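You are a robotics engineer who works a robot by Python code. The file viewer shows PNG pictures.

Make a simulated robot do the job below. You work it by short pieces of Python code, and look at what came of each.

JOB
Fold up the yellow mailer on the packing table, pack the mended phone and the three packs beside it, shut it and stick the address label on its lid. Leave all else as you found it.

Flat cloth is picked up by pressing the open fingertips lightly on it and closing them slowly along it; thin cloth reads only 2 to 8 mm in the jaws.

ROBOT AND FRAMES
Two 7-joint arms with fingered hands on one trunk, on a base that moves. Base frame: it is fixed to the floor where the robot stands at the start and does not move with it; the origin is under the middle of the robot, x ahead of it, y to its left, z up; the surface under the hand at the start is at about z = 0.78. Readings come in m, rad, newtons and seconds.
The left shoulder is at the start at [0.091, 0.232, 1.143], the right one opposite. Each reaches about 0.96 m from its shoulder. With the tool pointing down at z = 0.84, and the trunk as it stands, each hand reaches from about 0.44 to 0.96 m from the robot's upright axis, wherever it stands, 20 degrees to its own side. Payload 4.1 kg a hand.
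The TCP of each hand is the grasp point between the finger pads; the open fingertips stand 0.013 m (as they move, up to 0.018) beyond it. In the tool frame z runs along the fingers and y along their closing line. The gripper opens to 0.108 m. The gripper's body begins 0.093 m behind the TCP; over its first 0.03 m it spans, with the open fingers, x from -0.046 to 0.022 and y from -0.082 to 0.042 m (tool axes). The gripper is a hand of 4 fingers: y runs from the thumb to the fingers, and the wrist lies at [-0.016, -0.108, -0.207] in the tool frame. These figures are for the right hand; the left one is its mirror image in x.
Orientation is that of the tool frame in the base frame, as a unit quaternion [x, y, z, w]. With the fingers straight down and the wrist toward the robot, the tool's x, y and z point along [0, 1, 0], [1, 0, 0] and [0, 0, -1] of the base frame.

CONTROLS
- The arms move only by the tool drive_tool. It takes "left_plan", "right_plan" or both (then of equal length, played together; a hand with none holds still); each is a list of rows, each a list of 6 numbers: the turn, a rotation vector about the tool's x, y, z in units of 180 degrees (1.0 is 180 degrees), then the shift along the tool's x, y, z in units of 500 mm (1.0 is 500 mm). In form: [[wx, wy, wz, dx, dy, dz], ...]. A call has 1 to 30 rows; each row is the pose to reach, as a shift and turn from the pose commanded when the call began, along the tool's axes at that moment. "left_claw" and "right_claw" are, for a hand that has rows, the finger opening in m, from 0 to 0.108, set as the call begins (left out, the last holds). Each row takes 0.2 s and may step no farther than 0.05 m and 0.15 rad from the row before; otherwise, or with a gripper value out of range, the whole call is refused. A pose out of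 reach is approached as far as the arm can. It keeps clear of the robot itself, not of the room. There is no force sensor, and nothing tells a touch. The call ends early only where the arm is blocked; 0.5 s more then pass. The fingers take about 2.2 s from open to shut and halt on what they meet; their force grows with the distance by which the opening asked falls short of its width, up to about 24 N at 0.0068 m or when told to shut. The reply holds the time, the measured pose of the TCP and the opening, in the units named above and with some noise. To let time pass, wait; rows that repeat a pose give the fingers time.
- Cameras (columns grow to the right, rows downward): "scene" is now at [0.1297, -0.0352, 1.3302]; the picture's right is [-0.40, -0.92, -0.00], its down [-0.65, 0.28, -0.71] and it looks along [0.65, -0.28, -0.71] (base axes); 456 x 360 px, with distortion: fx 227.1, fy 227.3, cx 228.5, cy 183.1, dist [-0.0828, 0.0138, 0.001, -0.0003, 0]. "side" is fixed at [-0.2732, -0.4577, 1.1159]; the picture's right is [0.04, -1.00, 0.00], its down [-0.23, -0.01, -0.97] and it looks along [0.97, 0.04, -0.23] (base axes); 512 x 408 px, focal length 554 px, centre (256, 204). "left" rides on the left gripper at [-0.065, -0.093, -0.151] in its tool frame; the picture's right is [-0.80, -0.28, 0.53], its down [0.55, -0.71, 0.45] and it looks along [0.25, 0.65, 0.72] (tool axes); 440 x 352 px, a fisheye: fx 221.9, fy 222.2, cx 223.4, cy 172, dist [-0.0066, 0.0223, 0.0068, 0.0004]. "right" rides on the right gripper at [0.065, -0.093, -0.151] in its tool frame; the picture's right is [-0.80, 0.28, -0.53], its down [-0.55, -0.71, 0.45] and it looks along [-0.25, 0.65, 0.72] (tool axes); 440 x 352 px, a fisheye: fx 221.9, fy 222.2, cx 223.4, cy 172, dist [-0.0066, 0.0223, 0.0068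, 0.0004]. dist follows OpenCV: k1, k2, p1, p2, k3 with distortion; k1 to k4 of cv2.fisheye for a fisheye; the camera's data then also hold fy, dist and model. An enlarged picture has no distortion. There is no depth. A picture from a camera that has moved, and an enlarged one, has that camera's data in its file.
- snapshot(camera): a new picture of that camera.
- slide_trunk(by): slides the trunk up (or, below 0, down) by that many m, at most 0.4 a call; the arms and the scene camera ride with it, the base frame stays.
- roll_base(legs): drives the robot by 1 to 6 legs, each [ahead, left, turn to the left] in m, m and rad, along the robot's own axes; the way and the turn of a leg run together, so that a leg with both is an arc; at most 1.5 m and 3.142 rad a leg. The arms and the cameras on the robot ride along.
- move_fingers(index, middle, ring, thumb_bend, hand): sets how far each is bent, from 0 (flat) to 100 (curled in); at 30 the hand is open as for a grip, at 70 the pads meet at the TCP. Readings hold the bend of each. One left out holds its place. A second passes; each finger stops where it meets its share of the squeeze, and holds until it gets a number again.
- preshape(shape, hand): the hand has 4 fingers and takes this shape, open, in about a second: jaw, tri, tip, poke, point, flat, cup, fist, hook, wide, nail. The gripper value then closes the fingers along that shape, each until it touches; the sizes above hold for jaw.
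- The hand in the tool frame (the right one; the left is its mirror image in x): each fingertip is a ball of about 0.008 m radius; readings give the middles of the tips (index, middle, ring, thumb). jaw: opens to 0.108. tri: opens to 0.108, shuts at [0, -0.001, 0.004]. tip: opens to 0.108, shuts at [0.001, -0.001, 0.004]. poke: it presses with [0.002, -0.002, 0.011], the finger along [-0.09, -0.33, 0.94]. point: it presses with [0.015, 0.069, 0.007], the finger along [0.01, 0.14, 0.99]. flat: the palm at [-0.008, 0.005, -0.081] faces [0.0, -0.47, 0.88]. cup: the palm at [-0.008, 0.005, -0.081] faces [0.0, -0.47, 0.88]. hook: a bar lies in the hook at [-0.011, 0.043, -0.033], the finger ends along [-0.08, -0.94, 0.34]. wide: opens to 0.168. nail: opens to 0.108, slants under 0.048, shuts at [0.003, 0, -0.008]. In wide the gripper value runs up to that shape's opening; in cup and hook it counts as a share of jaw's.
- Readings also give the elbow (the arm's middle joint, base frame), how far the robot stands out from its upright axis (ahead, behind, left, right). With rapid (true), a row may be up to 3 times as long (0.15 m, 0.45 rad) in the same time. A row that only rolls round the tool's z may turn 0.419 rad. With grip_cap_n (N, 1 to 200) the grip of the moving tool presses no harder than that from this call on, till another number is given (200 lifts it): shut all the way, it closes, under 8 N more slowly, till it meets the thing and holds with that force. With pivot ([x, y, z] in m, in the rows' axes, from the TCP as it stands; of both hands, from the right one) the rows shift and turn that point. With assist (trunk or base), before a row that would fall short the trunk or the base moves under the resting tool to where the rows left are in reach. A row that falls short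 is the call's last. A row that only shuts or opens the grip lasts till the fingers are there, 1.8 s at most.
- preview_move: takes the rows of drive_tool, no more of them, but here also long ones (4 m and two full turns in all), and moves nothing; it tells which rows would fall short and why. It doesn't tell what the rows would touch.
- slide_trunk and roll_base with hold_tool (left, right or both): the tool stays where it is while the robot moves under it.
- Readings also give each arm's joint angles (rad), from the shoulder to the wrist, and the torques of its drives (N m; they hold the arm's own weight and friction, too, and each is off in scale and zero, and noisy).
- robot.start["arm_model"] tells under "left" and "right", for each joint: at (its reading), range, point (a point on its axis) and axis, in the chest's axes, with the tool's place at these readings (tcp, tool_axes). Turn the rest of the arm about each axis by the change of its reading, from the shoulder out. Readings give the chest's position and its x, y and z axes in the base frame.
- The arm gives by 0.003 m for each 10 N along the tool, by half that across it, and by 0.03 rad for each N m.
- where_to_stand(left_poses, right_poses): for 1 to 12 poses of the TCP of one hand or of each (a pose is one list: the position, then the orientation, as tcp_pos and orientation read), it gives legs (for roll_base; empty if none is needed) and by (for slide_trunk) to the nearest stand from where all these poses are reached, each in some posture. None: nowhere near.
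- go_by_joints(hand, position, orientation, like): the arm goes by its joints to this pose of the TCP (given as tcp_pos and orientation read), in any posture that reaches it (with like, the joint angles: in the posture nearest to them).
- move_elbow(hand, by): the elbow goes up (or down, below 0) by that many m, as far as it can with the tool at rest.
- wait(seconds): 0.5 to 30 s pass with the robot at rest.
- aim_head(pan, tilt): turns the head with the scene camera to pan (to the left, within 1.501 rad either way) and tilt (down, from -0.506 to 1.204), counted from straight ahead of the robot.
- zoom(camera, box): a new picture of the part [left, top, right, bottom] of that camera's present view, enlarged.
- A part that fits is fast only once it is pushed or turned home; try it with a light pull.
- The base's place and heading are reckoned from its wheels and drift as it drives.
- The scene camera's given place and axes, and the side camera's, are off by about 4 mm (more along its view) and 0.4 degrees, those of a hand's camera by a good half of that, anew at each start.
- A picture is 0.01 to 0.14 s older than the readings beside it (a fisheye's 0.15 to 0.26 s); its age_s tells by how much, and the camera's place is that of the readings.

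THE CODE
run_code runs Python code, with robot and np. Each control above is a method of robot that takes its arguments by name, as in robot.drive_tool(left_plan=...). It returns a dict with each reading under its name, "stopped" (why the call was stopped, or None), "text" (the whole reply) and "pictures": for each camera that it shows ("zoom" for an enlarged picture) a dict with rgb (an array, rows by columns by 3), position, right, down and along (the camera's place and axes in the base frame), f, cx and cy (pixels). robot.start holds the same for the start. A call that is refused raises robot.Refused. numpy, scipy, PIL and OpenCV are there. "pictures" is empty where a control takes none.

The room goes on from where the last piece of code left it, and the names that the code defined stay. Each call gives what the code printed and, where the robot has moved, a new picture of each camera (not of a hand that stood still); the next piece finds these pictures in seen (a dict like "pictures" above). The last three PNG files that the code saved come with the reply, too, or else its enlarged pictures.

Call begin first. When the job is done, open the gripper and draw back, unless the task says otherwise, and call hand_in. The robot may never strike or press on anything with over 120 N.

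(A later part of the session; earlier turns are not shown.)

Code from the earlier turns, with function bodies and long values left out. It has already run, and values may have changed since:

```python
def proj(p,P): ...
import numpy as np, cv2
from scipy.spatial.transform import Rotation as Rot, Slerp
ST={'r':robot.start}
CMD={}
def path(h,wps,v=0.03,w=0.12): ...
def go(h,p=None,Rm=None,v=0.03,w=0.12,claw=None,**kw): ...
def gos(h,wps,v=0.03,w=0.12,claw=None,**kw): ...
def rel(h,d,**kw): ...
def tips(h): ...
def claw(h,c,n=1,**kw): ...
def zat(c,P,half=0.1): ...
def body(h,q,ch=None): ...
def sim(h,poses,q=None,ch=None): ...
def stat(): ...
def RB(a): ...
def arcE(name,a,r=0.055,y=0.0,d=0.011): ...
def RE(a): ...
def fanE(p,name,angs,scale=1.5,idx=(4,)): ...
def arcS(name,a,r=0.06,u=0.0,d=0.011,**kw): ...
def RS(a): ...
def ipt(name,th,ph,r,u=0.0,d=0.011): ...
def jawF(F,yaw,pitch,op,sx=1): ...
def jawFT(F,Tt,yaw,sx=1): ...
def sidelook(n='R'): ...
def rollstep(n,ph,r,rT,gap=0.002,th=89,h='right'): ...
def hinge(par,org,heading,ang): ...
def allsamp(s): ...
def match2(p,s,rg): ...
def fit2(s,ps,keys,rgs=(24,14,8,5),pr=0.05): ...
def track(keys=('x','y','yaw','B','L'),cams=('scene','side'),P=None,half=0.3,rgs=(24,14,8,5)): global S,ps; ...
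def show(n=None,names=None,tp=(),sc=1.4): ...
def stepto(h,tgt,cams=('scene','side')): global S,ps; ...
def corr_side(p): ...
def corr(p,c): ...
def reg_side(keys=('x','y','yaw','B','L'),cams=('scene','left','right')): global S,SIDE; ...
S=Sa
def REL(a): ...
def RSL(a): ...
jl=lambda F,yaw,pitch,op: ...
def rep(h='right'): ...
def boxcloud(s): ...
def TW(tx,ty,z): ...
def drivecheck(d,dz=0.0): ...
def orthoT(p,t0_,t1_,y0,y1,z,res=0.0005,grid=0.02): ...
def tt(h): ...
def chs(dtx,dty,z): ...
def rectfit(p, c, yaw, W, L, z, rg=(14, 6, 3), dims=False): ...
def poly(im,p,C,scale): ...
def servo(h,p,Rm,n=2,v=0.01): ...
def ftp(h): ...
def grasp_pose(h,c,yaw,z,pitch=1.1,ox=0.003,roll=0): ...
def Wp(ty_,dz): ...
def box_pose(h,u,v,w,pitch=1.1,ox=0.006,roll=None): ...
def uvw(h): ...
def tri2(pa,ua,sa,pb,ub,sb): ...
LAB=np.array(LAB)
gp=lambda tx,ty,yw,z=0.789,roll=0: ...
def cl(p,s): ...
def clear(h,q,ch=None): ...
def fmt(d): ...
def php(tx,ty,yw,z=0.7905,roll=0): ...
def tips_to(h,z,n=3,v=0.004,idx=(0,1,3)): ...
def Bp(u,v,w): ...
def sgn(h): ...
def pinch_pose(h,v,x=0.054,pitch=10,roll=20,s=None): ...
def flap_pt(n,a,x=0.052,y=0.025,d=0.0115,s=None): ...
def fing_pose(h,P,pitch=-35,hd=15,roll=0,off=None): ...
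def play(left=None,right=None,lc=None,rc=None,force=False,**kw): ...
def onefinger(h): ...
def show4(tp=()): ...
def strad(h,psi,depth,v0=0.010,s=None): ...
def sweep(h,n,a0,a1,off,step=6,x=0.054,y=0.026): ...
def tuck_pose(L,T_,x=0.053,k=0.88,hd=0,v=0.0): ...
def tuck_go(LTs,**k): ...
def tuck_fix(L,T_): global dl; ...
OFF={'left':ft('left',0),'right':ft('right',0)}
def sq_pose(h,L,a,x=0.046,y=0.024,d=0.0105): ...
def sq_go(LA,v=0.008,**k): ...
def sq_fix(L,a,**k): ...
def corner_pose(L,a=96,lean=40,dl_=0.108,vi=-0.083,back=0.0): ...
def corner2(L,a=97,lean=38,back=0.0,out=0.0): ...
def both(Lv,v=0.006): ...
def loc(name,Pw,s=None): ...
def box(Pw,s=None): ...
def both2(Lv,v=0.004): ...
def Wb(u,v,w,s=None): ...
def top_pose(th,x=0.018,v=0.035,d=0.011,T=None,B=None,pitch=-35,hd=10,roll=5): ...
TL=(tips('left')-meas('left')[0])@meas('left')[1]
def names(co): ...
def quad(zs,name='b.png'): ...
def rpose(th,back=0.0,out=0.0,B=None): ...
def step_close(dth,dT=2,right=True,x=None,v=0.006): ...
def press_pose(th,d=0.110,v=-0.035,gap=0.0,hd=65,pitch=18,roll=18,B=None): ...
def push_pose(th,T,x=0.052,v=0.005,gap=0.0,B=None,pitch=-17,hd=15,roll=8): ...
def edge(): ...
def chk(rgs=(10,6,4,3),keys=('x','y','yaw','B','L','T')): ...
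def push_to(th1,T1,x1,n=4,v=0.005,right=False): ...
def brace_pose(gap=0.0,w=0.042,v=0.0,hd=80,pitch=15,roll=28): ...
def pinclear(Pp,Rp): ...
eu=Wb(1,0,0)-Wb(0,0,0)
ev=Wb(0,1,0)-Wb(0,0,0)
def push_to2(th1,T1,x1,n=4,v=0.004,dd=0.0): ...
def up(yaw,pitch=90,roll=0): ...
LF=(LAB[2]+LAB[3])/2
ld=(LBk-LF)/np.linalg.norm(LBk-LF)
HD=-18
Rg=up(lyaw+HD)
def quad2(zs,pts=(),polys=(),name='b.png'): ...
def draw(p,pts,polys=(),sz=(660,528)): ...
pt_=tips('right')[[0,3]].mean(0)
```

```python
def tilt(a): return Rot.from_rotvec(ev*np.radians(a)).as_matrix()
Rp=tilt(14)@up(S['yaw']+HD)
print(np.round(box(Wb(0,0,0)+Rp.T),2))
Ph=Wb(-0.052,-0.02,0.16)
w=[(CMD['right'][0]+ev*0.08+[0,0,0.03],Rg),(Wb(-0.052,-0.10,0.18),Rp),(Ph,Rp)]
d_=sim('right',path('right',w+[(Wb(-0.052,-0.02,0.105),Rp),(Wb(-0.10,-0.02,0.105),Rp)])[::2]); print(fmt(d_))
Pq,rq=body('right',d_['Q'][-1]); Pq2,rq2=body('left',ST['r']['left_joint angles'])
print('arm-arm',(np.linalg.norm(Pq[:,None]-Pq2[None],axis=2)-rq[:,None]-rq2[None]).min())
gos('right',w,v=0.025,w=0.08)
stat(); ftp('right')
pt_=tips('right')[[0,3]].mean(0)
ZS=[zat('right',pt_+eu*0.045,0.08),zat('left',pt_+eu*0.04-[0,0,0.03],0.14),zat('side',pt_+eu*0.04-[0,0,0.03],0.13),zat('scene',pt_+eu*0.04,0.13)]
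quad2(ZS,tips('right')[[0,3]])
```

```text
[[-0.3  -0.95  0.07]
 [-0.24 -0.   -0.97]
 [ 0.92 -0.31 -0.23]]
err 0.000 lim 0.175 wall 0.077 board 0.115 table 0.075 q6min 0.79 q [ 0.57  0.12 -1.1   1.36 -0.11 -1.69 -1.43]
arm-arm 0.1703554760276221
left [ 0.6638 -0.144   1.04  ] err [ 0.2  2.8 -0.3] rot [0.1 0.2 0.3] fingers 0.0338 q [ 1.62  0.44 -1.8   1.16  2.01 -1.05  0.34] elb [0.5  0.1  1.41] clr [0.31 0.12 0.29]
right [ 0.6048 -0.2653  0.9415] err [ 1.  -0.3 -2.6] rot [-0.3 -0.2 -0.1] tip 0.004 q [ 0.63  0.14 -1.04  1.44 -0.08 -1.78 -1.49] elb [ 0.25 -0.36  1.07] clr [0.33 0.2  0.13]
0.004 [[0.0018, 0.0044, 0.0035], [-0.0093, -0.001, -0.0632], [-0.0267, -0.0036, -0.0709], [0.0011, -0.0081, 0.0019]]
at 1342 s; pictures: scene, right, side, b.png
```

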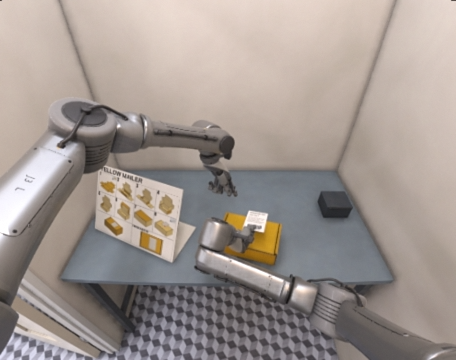

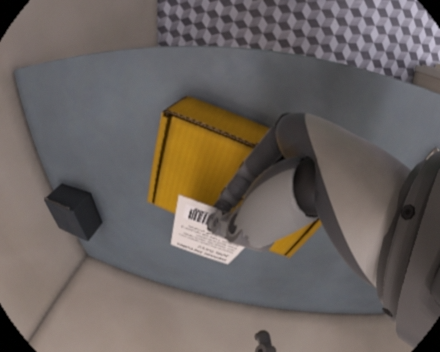

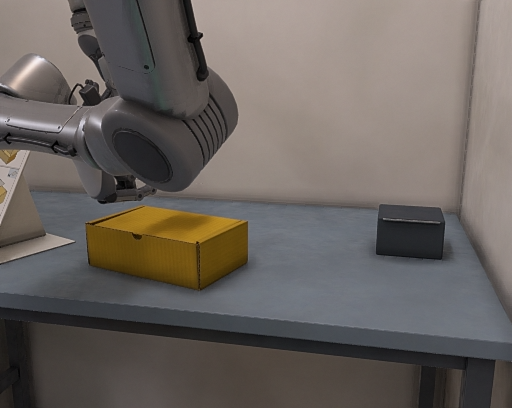

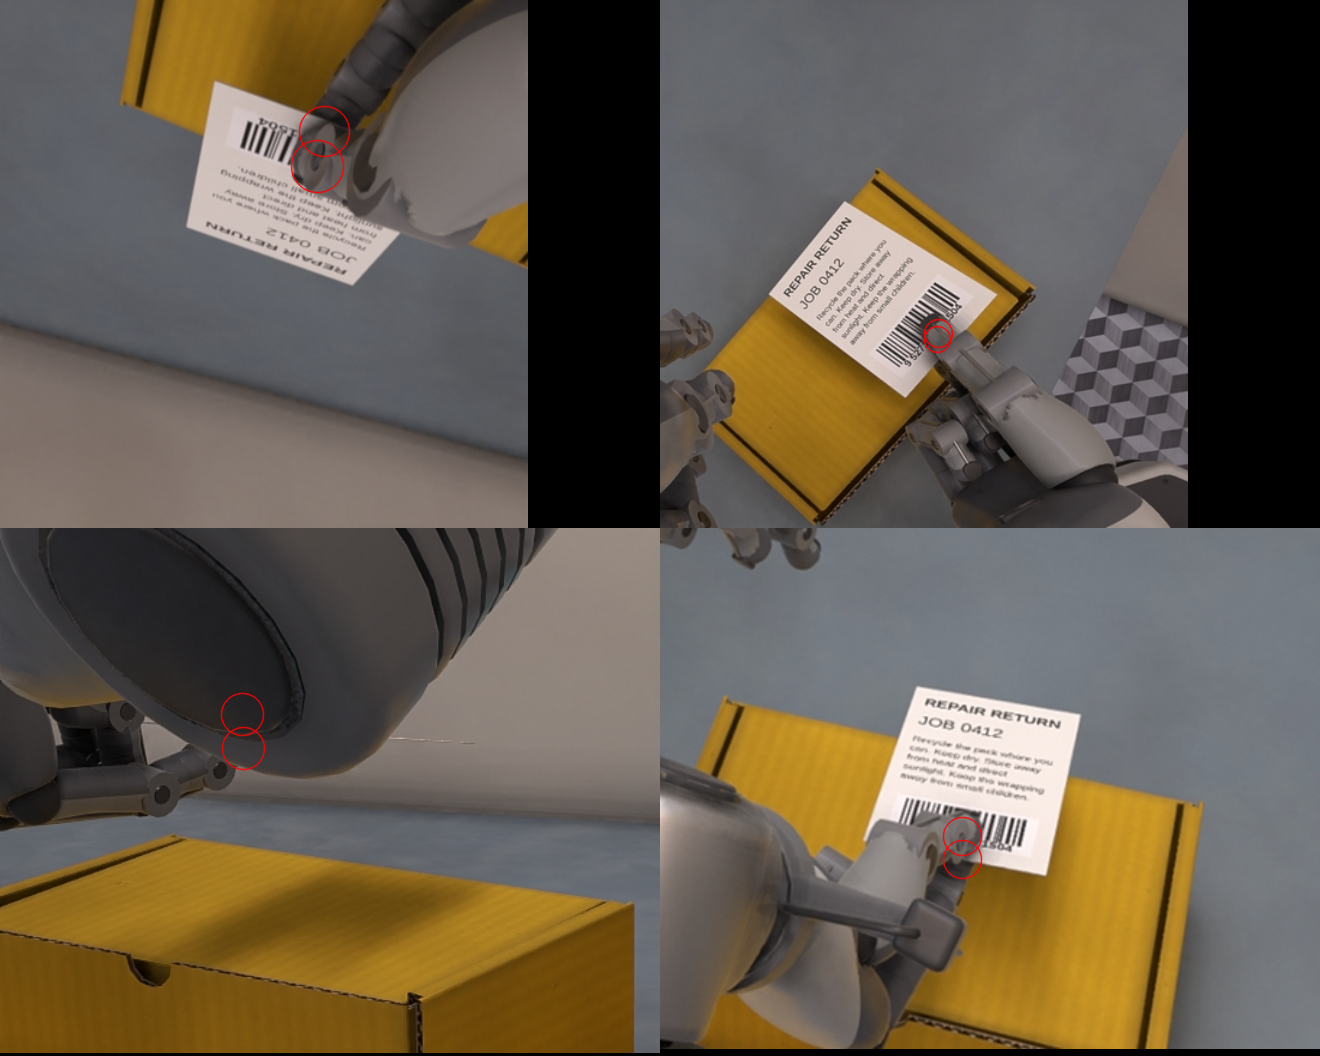

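```python
from scipy.optimize import least_squares
from scipy.ndimage import map_coordinates, gaussian_filter
LC=np.array([[0.057,0.038,0],[0.057,-0.038,0],[-0.057,-0.038,0],[-0.057,0.038,0]])  # BL BR FR FL
def labc(p):
    Rl_=Rot.from_euler('zyx',p[3:6],degrees=True).as_matrix()
    q=LC@Rl_.T+p[:3]; return np.array([Wb(*a) for a in q])
def px(p,Q): return np.array([proj(p,q) for q in Q]).reshape(-1,2)
obs=[(0,1.2,{2:(214,82),1:(186,227),0:(354,285)}),(1,1.2,{1:(186,201),0:(109,297),3:(246,397),2:(336,294)}),(3,660/456,{0:(257,159),1:(420,186),2:(386,347)})]
def f(p):
    C=labc(p); r=[]
    for i,sc,d__ in obs:
        for k,uv in d__.items(): r+=list(px(ZS[i],[C[k]])[0]-((np.array(uv)+0.5)/sc-0.5))
    return np.array(r)
o=least_squares(f,[0,-0.02,0.145,0,14,0],x_scale=[.001]*3+[1]*3); lp=o.x; print(np.round(lp,4),np.round(o.fun,1))
def labfit(zs,p0,rgs=(6,3),fix=None):
    p=np.array(p0,float)
    for rg in rgs:
        C=labc(p); O=[]
        for z in zs:
            g=gaussian_filter(z['rgb'].astype(float).min(2),0.7); uv=px(z,C); cen=uv.mean(0)
            for k in range(4):
                a,b=uv[k],uv[(k+1)%4]; t=(b-a)/np.linalg.norm(b-a); n=np.array([t[1],-t[0]]); n*=np.sign(n@((a+b)/2-cen))
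                for s_ in np.linspace(0.06,0.94,16):
                    q=a+(b-a)*s_; ss=np.arange(-rg,rg+0.01,0.25); pts=q+ss[:,None]*n
                    if pts.min()<2 or pts[:,0].max()>g.shape[1]-3 or pts[:,1].max()>g.shape[0]-3: continue
                    v_=map_coordinates(g,[pts[:,1],pts[:,0]],order=1); gr=-np.gradient(v_); j=gr.argmax()
                    if v_[:4].mean()>130 and v_[:4].mean()-v_[-4:].mean()>35 and 0<j<len(ss)-1: O.append((z,k,pts[j]))
        def ff(x):
            pp=x.copy()
            if fix: 
                for i_,v_ in fix.items(): pp[i_]=v_
            C=labc(pp); cache={id(z):px(z,C) for z in zs}; r=[]
            for z,k,q in O:
                uv=cache[id(z)]; a,b=uv[k],uv[(k+1)%4]; t=(b-a)/np.linalg.norm(b-a); r.append((q-a)@[t[1],-t[0]])
            return np.r_[r,1e-4*(x-p)]
        o=least_squares(ff,p,x_scale=[.001]*3+[1]*3,loss='soft_l1'); p=o.x
        if fix:
            for i_,v_ in fix.items(): p[i_]=v_
    print('label u,v,w mm',np.round(p[:3]*1000,1),'yaw,pitch,roll',np.round(p[3:],1),'n',len(O),'med',np.round(np.median(np.abs(o.fun[:-6])),2))
    return p
for zs in ([ZS[0]],[ZS[1]],[ZS[3]],[ZS[0],ZS[1],ZS[3]]): lp_=labfit(zs,lp,rgs=(8,5,3))
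BT=lambda:np.array([Wb(0.0775,0.1185,0.080),Wb(0.0775,-0.1185,0.080),Wb(-0.0775,-0.1185,0.080),Wb(-0.0775,0.1185,0.080)])
quad2(ZS,[],[labc(lp_),BT()]); print(np.round(box(tips('right')[[0,3]]),4))
```

```text
[-0.0023 -0.0202  0.147   1.341  11.5192 -2.8876] [-1.7  2.7 -0.3  2.9 -2.   2.1 -2.8  1.3 -1.3 -0.9 -1.5  1.5 -0.5  1.1 -0.3  4.5  0.5  4.5  1.1  5. ]
label u,v,w mm [ -4.7 -20.3 147.2] yaw,pitch,roll [ 1.  11.7 -2.7] n 45 med 0.06
label u,v,w mm [ -2.2 -20.9 148.5] yaw,pitch,roll [ 1.  11.9 -2.5] n 58 med 0.03
label u,v,w mm [ -1.4 -19.2 150.6] yaw,pitch,roll [ 0.9 11.6 -2.6] n 54 med 0.12
label u,v,w mm [ -2.2 -19.9 148.7] yaw,pitch,roll [ 0.6 14.1 -3.2] n 135 med 0.98
[[-0.0493 -0.0227  0.1525]
 [-0.0476 -0.0214  0.1649]]
at 1342 s; pictures: b.png
```

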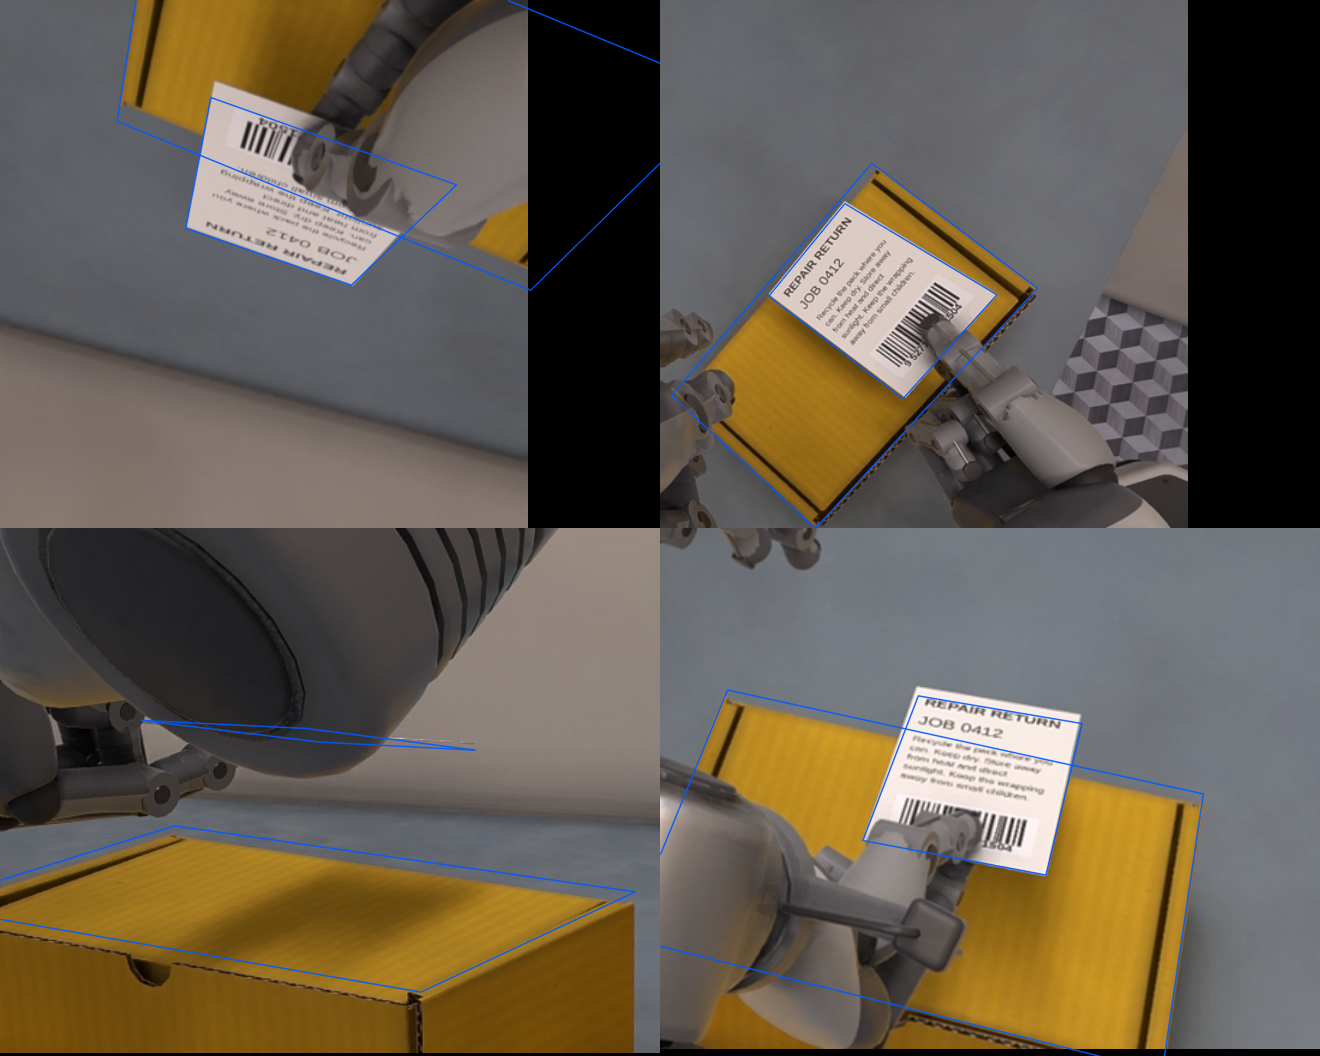

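```python
lp=np.array([-0.0022,-0.020,0.1488,1.0,11.8,-2.6])
def Rbox(): return Rot.from_euler('z',S['yaw'],degrees=True).as_matrix()
def lab2w(p): return Wb(*p[:3]),Rbox()@Rot.from_euler('zyx',p[3:6],degrees=True).as_matrix()
def hand_for(pnow,pgoal):
    a,A=lab2w(pnow); b,B_=lab2w(pgoal); D=B_@A.T; pc,Rc=CMD['right']
    return b+D@(pc-a),D@Rc
goal=np.array([-0.0004,-0.020,0.0925,0,13.7,0])
Pg_,Rg_=hand_for(lp,goal)
print(np.round(box(labc(goal)),4), np.round(box(Pg_),4))
dr_=sim('right',path('right',[(Pg_,Rg_)])); print(fmt(dr_))
Pq,rq=body('right',dr_['Q'][-1])
for hd in (15,35,55):
  for pitch in (-35,-20,-5):
    for roll in (8,):
        Pl,Rl_=fing_pose('left',Wb(0.042,-0.020,0.0895),pitch=pitch,hd=hd,roll=roll,off=OFF['left'])
        d_=sim('left',path('left',[(Pl+[0,0,0.08],Rl_),(Pl,Rl_)])[::2]); Pq2,rq2=body('left',d_['Q'][-1])
        print(hd,pitch,roll,fmt(d_),'arm-arm %.3f'%(np.linalg.norm(Pq[:,None]-Pq2[None],axis=2)-rq[:,None]-rq2[None]).min(),np.round(box(Pl+Rl_@TL[3]),3))
```

```text
[[ 0.055   0.018   0.079 ]
 [ 0.055  -0.058   0.079 ]
 [-0.0558 -0.058   0.106 ]
 [-0.0558  0.018   0.106 ]] [-0.0498 -0.0196  0.1053]
err 0.000 lim 0.307 wall 0.328 board 0.183 table 0.080 q6min 1.63 q [ 0.6   0.13 -1.05  1.32 -0.06 -1.63 -1.44]
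15 -35 8 err 0.000 lim 0.481 wall 0.333 board 0.142 table 0.158 q6min 1.01 q [ 1.42  0.08 -1.8   0.74  1.94 -1.01  0.29] arm-arm 0.063 [ 0.005 -0.007  0.122]
15 -20 8 err 0.000 lim 0.513 wall 0.316 board 0.135 table 0.174 q6min 0.50 q [ 1.53  0.29 -2.05  1.29  1.61 -0.5   0.83] arm-arm 0.027 [-0.002 -0.007  0.111]
15 -5 8 err 0.000 lim 0.495 wall 0.279 board 0.133 table 0.157 q6min 0.42 q [ 1.34  0.4  -2.    1.4   0.66 -0.42  1.52] arm-arm -0.041 [-0.006 -0.007  0.098]
35 -35 8 err 0.004 lim 0.332 wall 0.346 board 0.148 table 0.186 q6min 1.10 q [ 1.36 -0.06 -1.43  0.37  1.68 -1.26 -0.27] arm-arm 0.069 [0.012 0.005 0.122]
35 -20 8 err 0.000 lim 0.637 wall 0.319 board 0.091 table 0.147 q6min 0.73 q [ 1.35  0.24 -1.78  0.96  1.83 -0.73  0.01] arm-arm 0.026 [0.005 0.007 0.111]
35 -5 8 err 0.000 lim 0.603 wall 0.285 board 0.068 table 0.157 q6min 0.28 q [ 1.38  0.39 -1.96  1.27  1.53 -0.28  0.39] arm-arm -0.015 [0.001 0.008 0.098]
55 -35 8 err 0.039 lim 0.142 wall 0.338 board 0.139 table 0.168 q6min 1.11 q [ 1.34 -0.15 -1.36  0.18  1.61 -1.26 -0.72] arm-arm 0.049 [0.022 0.013 0.122]
55 -20 8 err 0.010 lim 0.332 wall 0.323 board 0.081 table 0.151 q6min 1.03 q [ 1.24 -0.01 -1.21  0.37  1.59 -1.1  -0.75] arm-arm 0.041 [0.017 0.018 0.111]
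55 -5 8 err 0.000 lim 0.650 wall 0.299 board 0.028 table 0.157 q6min 0.78 q [ 1.22  0.25 -1.46  0.76  1.96 -0.8  -0.73] arm-arm 0.036 [0.013 0.021 0.098]
at 1342 s; pictures: none, as the robot has not moved
```

```python
go('right',Pg_+[0,0,0.012],Rg_,v=0.012,w=0.04)
def tack(gap,u=0.042,v=-0.020): return fing_pose('left',Wb(u,v,0.0895+gap),pitch=-35,hd=15,roll=8,off=OFF['left'])
gos('left',[tack(0.10),tack(0.045)],v=0.025)
stat(); ftp('right')
def look(p,cams=('right','left','side','scene'),halves=(0.09,0.11,0.12,0.12)):
    global ZS
    c=Wb(*p[:3]); ZS=[zat(k,c,h_) for k,h_ in zip(cams,halves)]
    out=[]
    for i in (0,1,3):
        try: out.append(labfit([ZS[i]],p,rgs=(10,5,3)))
        except Exception as e: print('fit failed',e)
    return out
lps=look(goal+[0,0,0.012,0,0,0])
quad2(ZS,[*tips('right')[[0,3]],tips('left')[0]],[labc(goal*[1,1,0,0,0,0]+[-0.0016,0,0.0775,0,0,0])]); print(np.round(box(tips('right')[[0,3]]),4),np.round(box(tips('left')[0]),4))
```

```text
left [ 0.6243 -0.2269  0.9573] err [-0.8  1.3  2.5] rot [0.1 0.1 0.3] fingers 0.0338 q [ 1.52  0.2  -1.81  0.97  1.95 -0.99  0.41] elb [0.48 0.03 1.34] clr [0.36 0.17 0.21]
right [ 0.608  -0.2663  0.8991] err [ 2.1 -0.7 -2.3] rot [-0.1 -0.1 -0. ] tip 0.004 q [ 0.6   0.12 -1.03  1.35 -0.07 -1.66 -1.46] elb [ 0.25 -0.35  1.06] clr [0.33 0.19 0.09]
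0.004 [[0.0018, 0.0044, 0.0035], [-0.0093, -0.001, -0.0632], [-0.0267, -0.0036, -0.0709], [0.0011, -0.0081, 0.0019]]
label u,v,w mm [ -1.8 -21.  103.9] yaw,pitch,roll [ 0.2 13.6 -0.2] n 45 med 0.04
label u,v,w mm [ -0.6 -22.8 103.5] yaw,pitch,roll [ 0.2 13.6 -0. ] n 42 med 0.08
label u,v,w mm [  2.  -20.  106.4] yaw,pitch,roll [ 0.2 13.5  0. ] n 54 med 0.06
[[-0.0462 -0.0219  0.1099]
 [-0.0441 -0.0213  0.1223]] [ 0.0376 -0.0206  0.1366]
at 1346 s; pictures: scene, right, left, side, b.png
```

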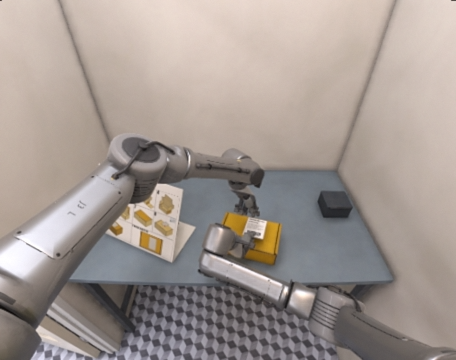

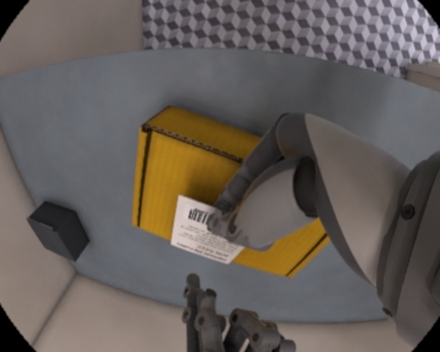

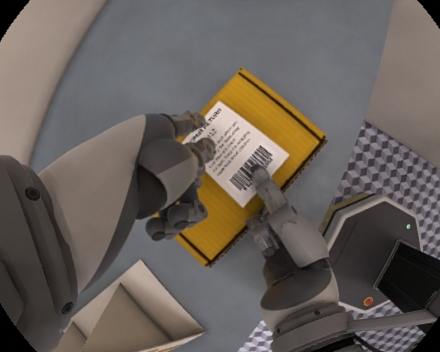

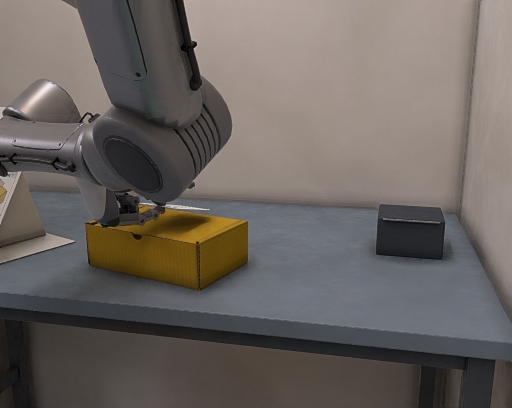

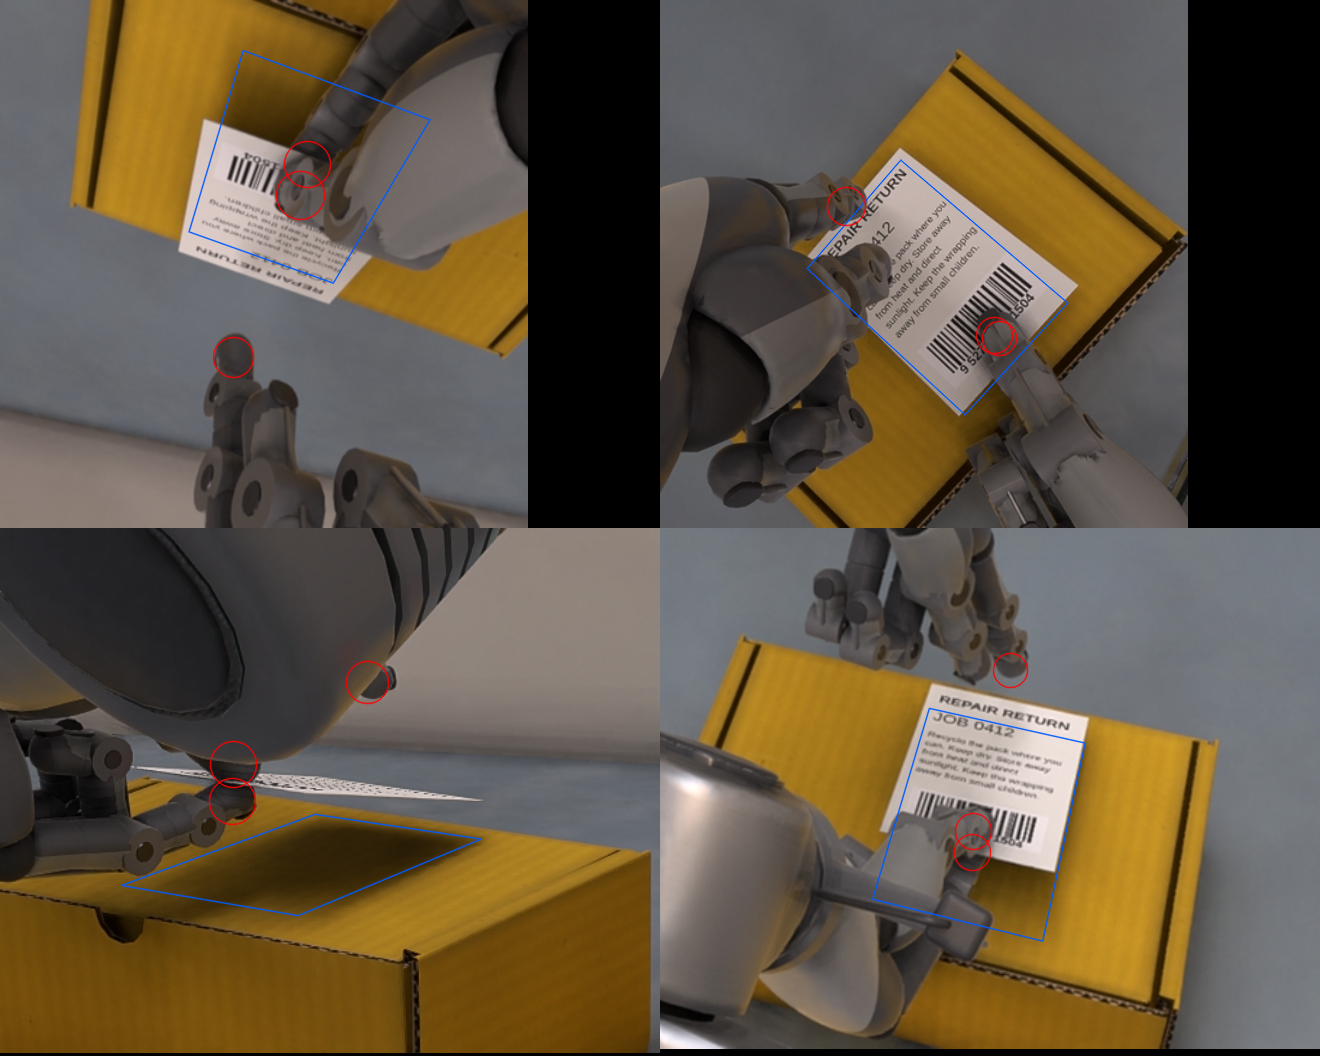

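```python
lp=np.array([-0.0002,-0.0212,0.1048,0.2,13.6,0.0])
goal=np.array([-0.0006,-0.020,0.0785+0.057*np.sin(np.radians(15.6))+0.001,0,15.6,0])
Pg_,Rg_=hand_for(lp,goal)
go('right',Pg_,Rg_,v=0.004,w=0.03)
lps=look(goal)
TGT=labc(np.array([-0.002,-0.02,0.0775,0,0,0]))
ZS[2]=zat('side',Wb(-0.01,-0.02,0.09),0.09)
quad2(ZS,[*tips('right')[[0,3]],tips('left')[0]],[TGT]); print(np.round(box(tips('right')[[0,3]]),4),np.round(box(tips('left')[0]),4))
```

```text
label u,v,w mm [ -3.  -20.9  92.7] yaw,pitch,roll [-0.4 15.6  0. ] n 45 med 0.04
label u,v,w mm [ -1.4 -22.   93.6] yaw,pitch,roll [-0.5 15.7  0.1] n 47 med 0.03
label u,v,w mm [  1.2 -19.4  95.9] yaw,pitch,roll [-0.4 15.4  0.1] n 54 med 0.03
[[-0.0465 -0.0213  0.1011]
 [-0.0439 -0.0207  0.1134]] [ 0.0377 -0.0207  0.1367]
at 1347 s; pictures: scene, right, side, b.png
```

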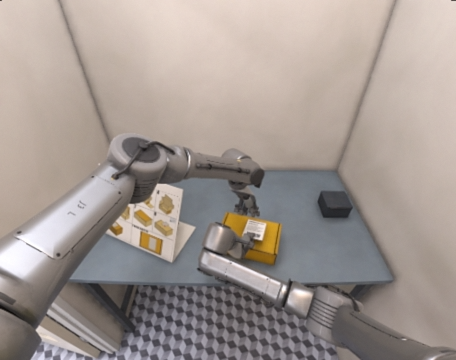

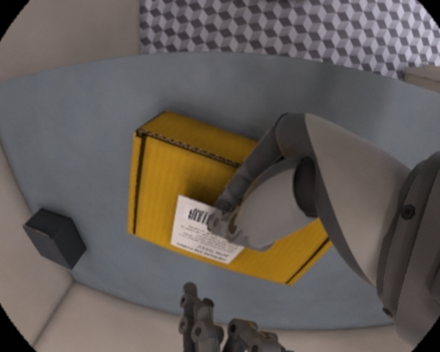

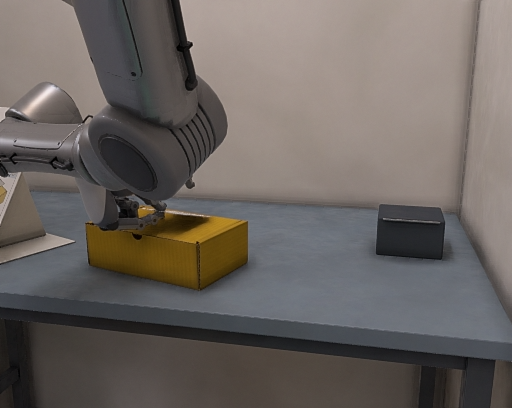

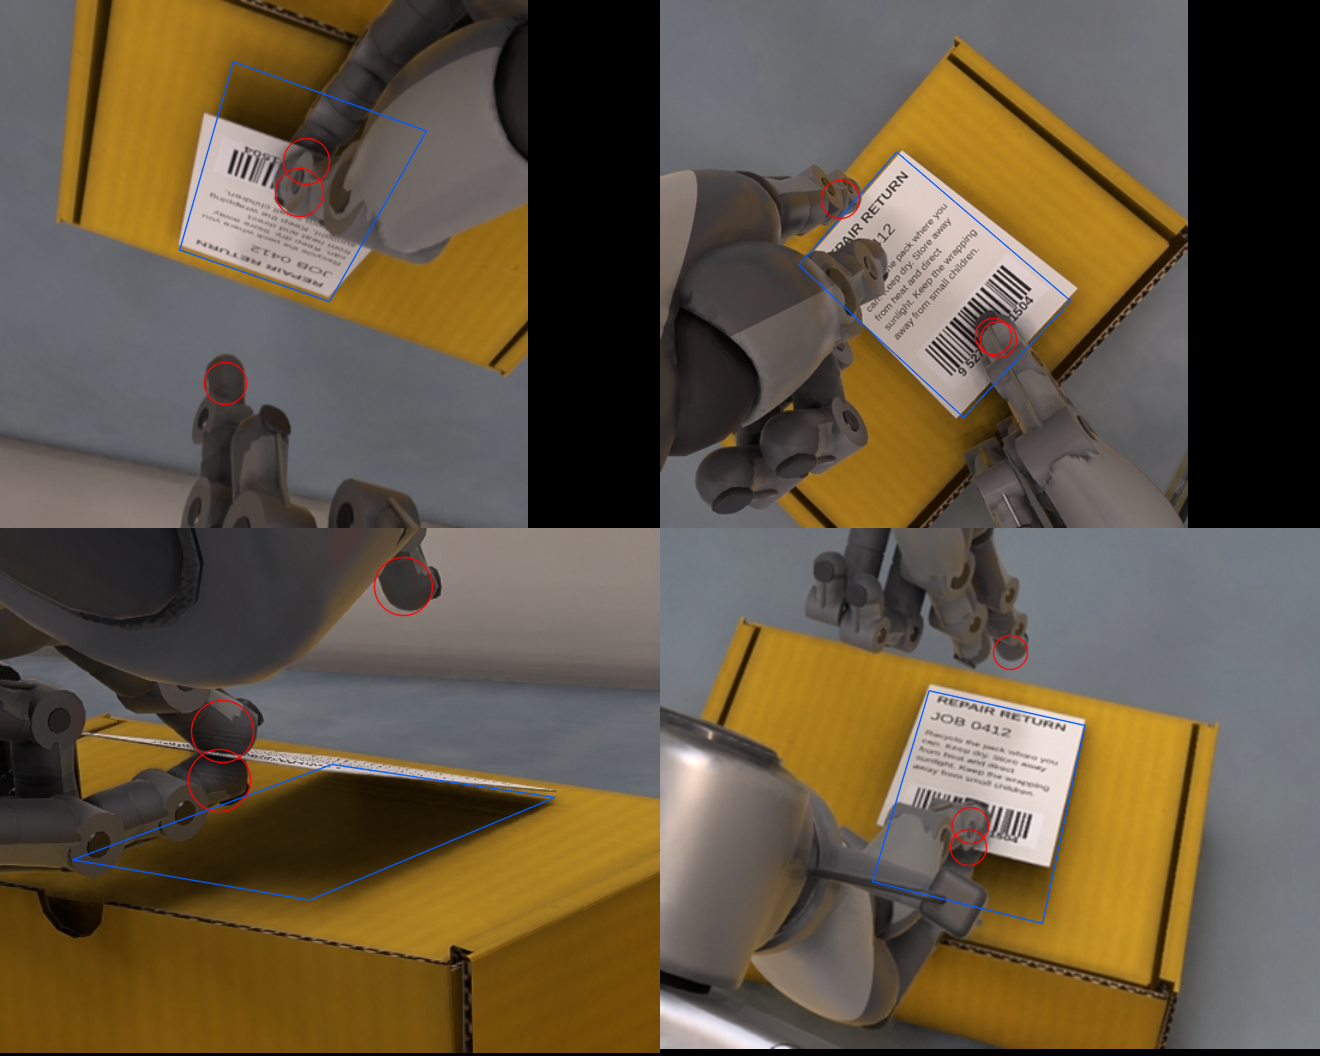

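```python
Pc,Rc=CMD['right']
go('right',Pc+[0,0,-0.0042],Rc,v=0.002)
lps=look(goal+[0,0,-0.004,0,-0.5,0])
ZS[2]=zat('side',Wb(-0.01,-0.02,0.09),0.09)
quad2(ZS,[*tips('right')[[0,3]],tips('left')[0]],[TGT]); print(np.round(box(tips('right')[[0,3]]),4),np.round(box(tips('left')[0]),4)); ftp('right')
```

```text
label u,v,w mm [ -2.5 -20.3  90.3] yaw,pitch,roll [-0.5 15.  -0.1] n 45 med 0.07
label u,v,w mm [ -1.3 -21.6  90.1] yaw,pitch,roll [-0.4 15.3  0.1] n 45 med 0.03
label u,v,w mm [  1.7 -18.8  92.4] yaw,pitch,roll [-0.4 15.   0.2] n 54 med 0.04
[[-0.0466 -0.0204  0.096 ]
 [-0.0441 -0.0198  0.1083]] [ 0.0377 -0.0206  0.1367]
0.0037 [[0.0018, 0.0044, 0.0035], [-0.0093, -0.001, -0.0632], [-0.0267, -0.0036, -0.0709], [0.0011, -0.0081, 0.0019]]
at 1348 s; pictures: scene, right, side, b.png
```

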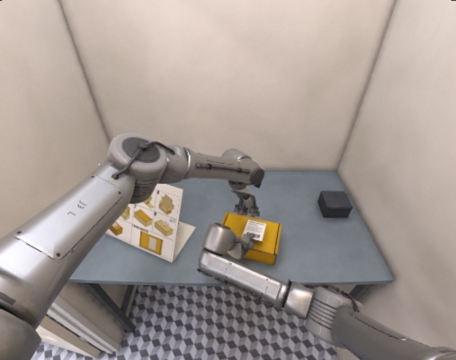

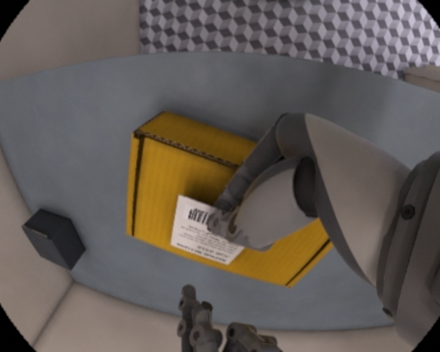

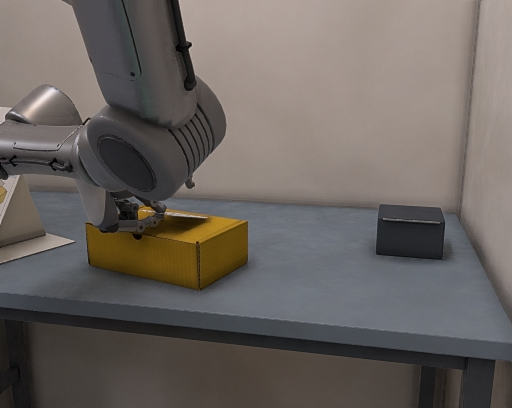

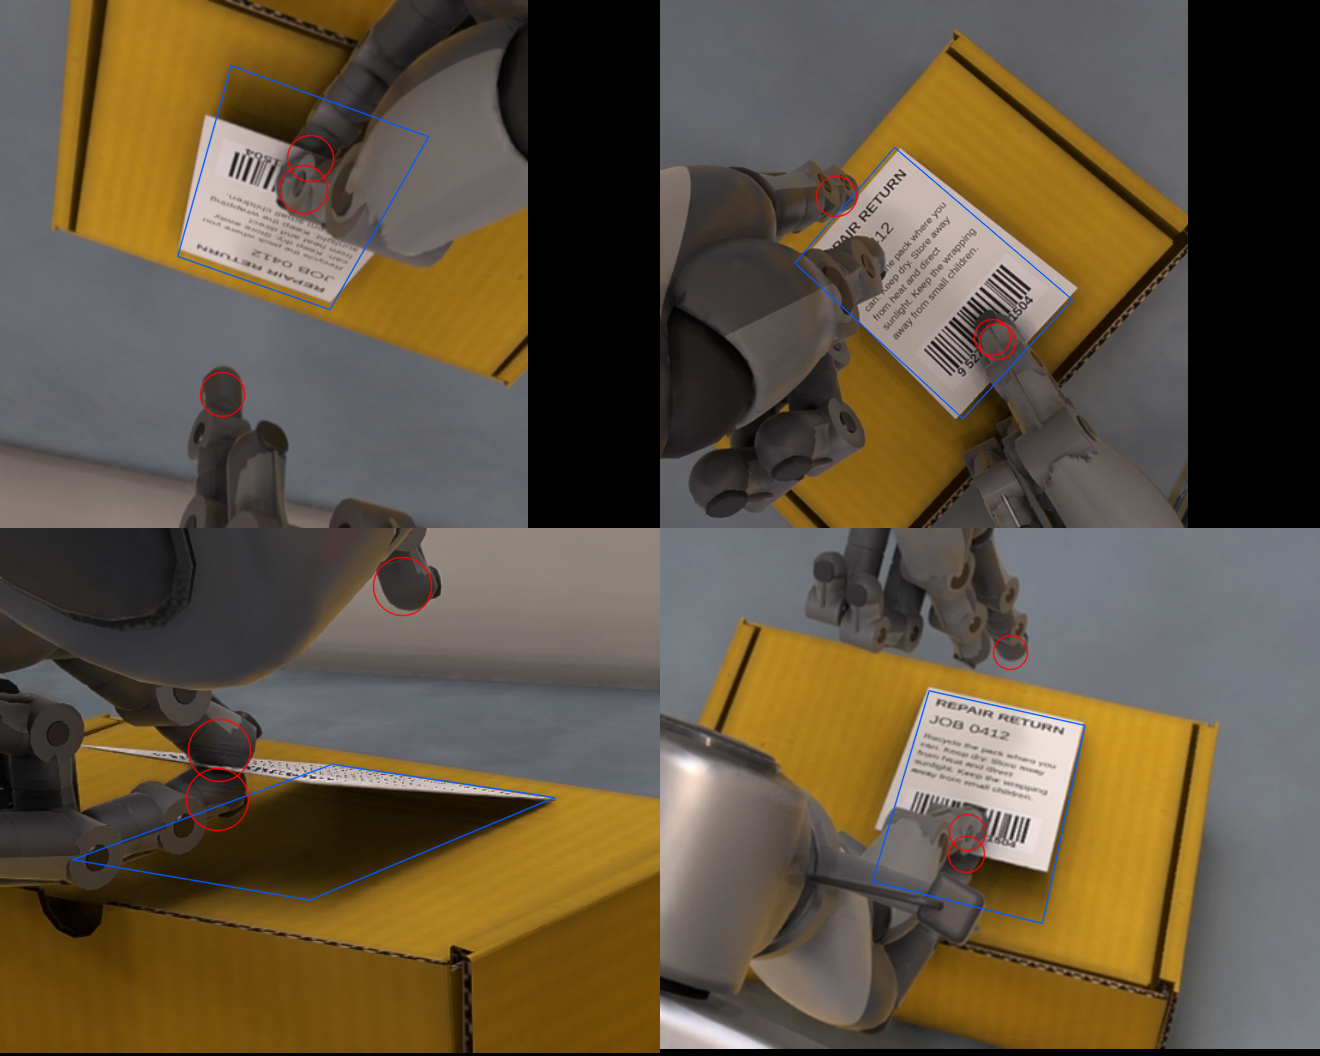

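```python
Pt,Rt_=tack(0.006,u=0.044)
go('left',*tack(0.015,u=0.044),v=0.012)
dL=servo('left',Pt,Rt_,v=0.004); print(dL,np.round(box(tips('left')[0]),4))
go('left',tack(-0.0015,u=0.044)[0]+dL,Rt_,v=0.002)
print(np.round(box(tips('left')[0]),4)); ftp('left')
lp=np.array([-0.001,-0.0203,0.091,-0.4,15.0,0])
lps=look(lp)
ZS[2]=zat('side',Wb(0.02,-0.02,0.085),0.06); ZS[0]=zat('right',Wb(0.03,-0.02,0.085),0.055)
quad2(ZS,[*tips('right')[[0,3]],tips('left')[0]],[TGT])
```

```text
[ 0.0005 -0.0019 -0.002 ] [ 0.0431 -0.0216  0.0946]
[ 0.0437 -0.0213  0.0879]
0.0347 [[-0.0138, 0.103, -0.0259], [0.0113, -0.0119, -0.053], [0.027, -0.0148, -0.0592], [-0.0136, 0.053, -0.0301]]
label u,v,w mm [ -2.2 -20.4  90.1] yaw,pitch,roll [-0.4 15.  -0.1] n 31 med 0.03
label u,v,w mm [  0.4 -19.7  90.9] yaw,pitch,roll [-0.3 15.1  0.4] n 38 med 0.04
label u,v,w mm [ -7.9 -19.3 102.2] yaw,pitch,roll [ 0.9 15.6 -4.6] n 44 med 0.17
at 1354 s; pictures: scene, left, side, b.png
```

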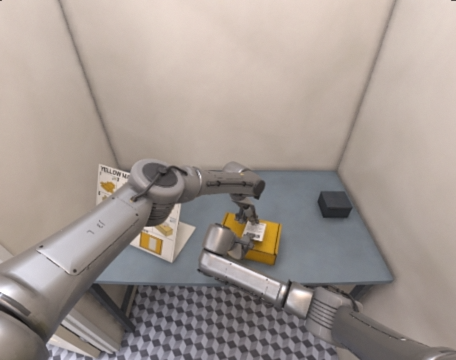

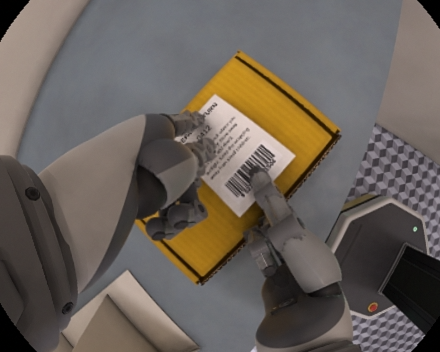

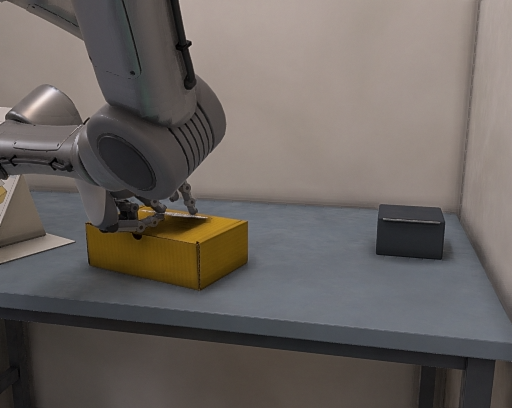

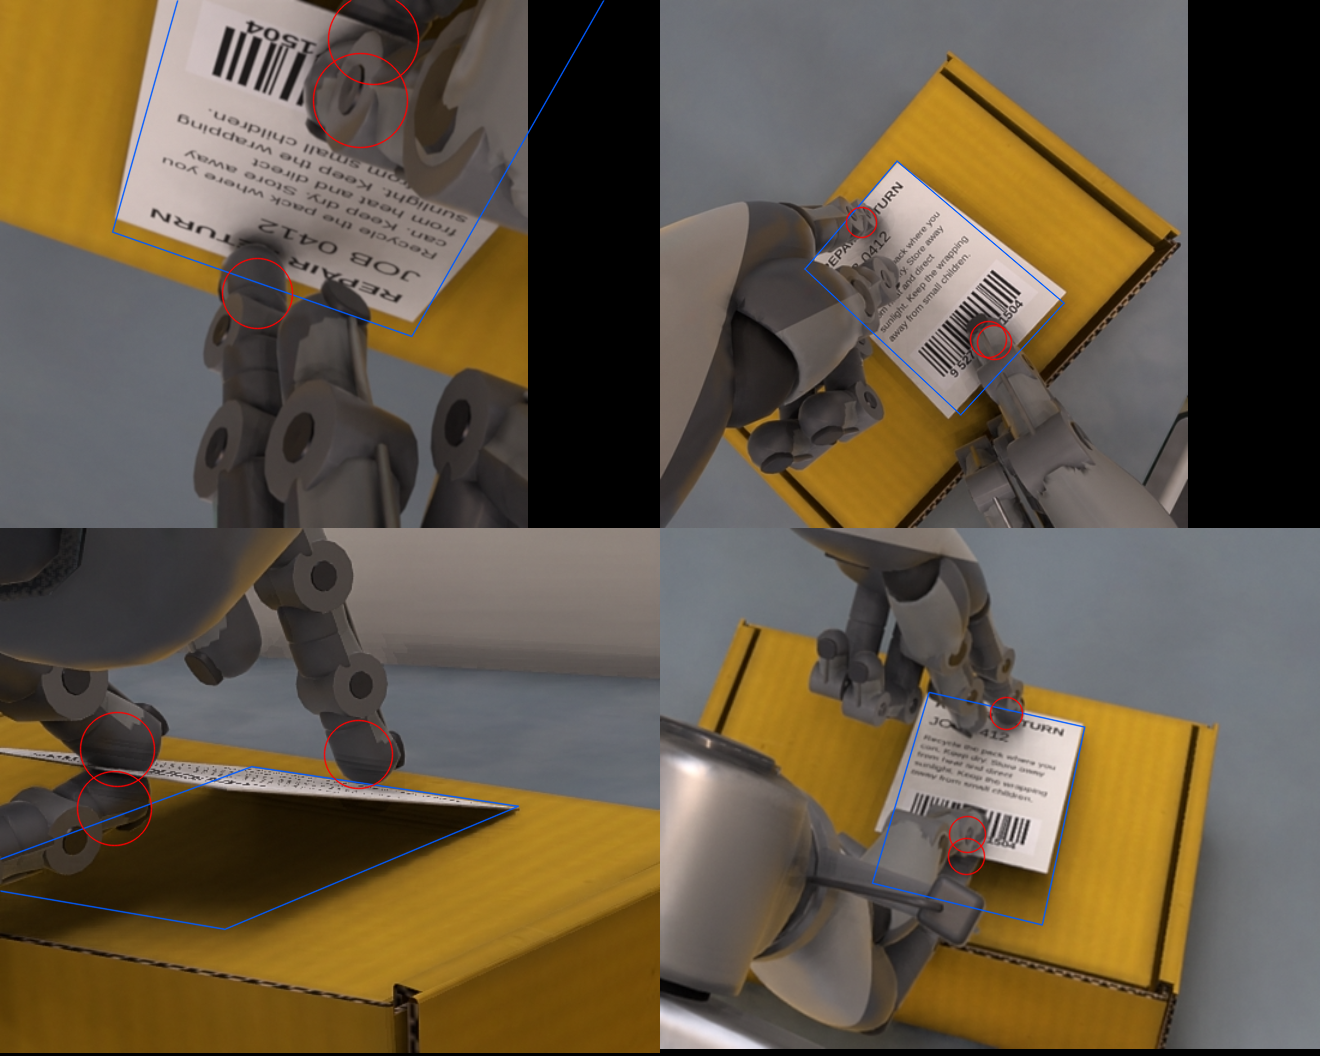

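```python
rel('left',[0,0,-0.0012],v=0.002); ftp('left')
Pc,Rc=CMD['right']
play(right=[(Pc+[0,0,0.001],Rc),(Pc+[0,0,0.002],Rc),(Pc+[0,0,0.003],Rc),(Pc+[0,0,0.003],Rc)],rc=0.011)
ftp('right'); print(np.round(box(tips('right')[[0,3]]),4))
rel('right',-eu*0.006+[0,0,0.0015],v=0.002)
print(np.round(box(tips('right')[[0,3]]),4),np.round(box(tips('left')[0]),4)); ftp('left')
lps=look(lp)
ZS[2]=zat('side',Wb(-0.01,-0.02,0.085),0.08)
quad2(ZS,[*tips('right')[[0,3]],tips('left')[0]],[TGT])
```

```text
0.0345 [[-0.0138, 0.103, -0.0259], [0.0113, -0.0119, -0.053], [0.027, -0.0148, -0.0592], [-0.0136, 0.053, -0.0301]]
0.0103 [[0.0017, 0.0094, 0.0028], [-0.0092, -0.003, -0.0624], [-0.0281, -0.0057, -0.0686], [0.0009, -0.0123, 0.0029]]
[[-0.0488 -0.0205  0.0946]
 [-0.0419 -0.0208  0.1152]]
[[-0.0554 -0.0192  0.0934]
 [-0.0471 -0.0194  0.1187]] [ 0.0456 -0.021   0.0863]
0.0366 [[-0.0123, 0.1047, -0.0269], [0.0113, -0.0119, -0.053], [0.027, -0.0148, -0.0592], [-0.0136, 0.053, -0.0301]]
label u,v,w mm [ -4.4 -19.8  87.9] yaw,pitch,roll [-0.3 12.6 -0.1] n 33 med 0.1
label u,v,w mm [ -1.2 -20.3  87.2] yaw,pitch,roll [-0.1 12.8 -0.7] n 39 med 0.02
label u,v,w mm [ -8.5 -18.8  99.5] yaw,pitch,roll [ 0.7 13.6 -4.3] n 42 med 0.13
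at 1358 s; pictures: scene, right, side, b.png
```

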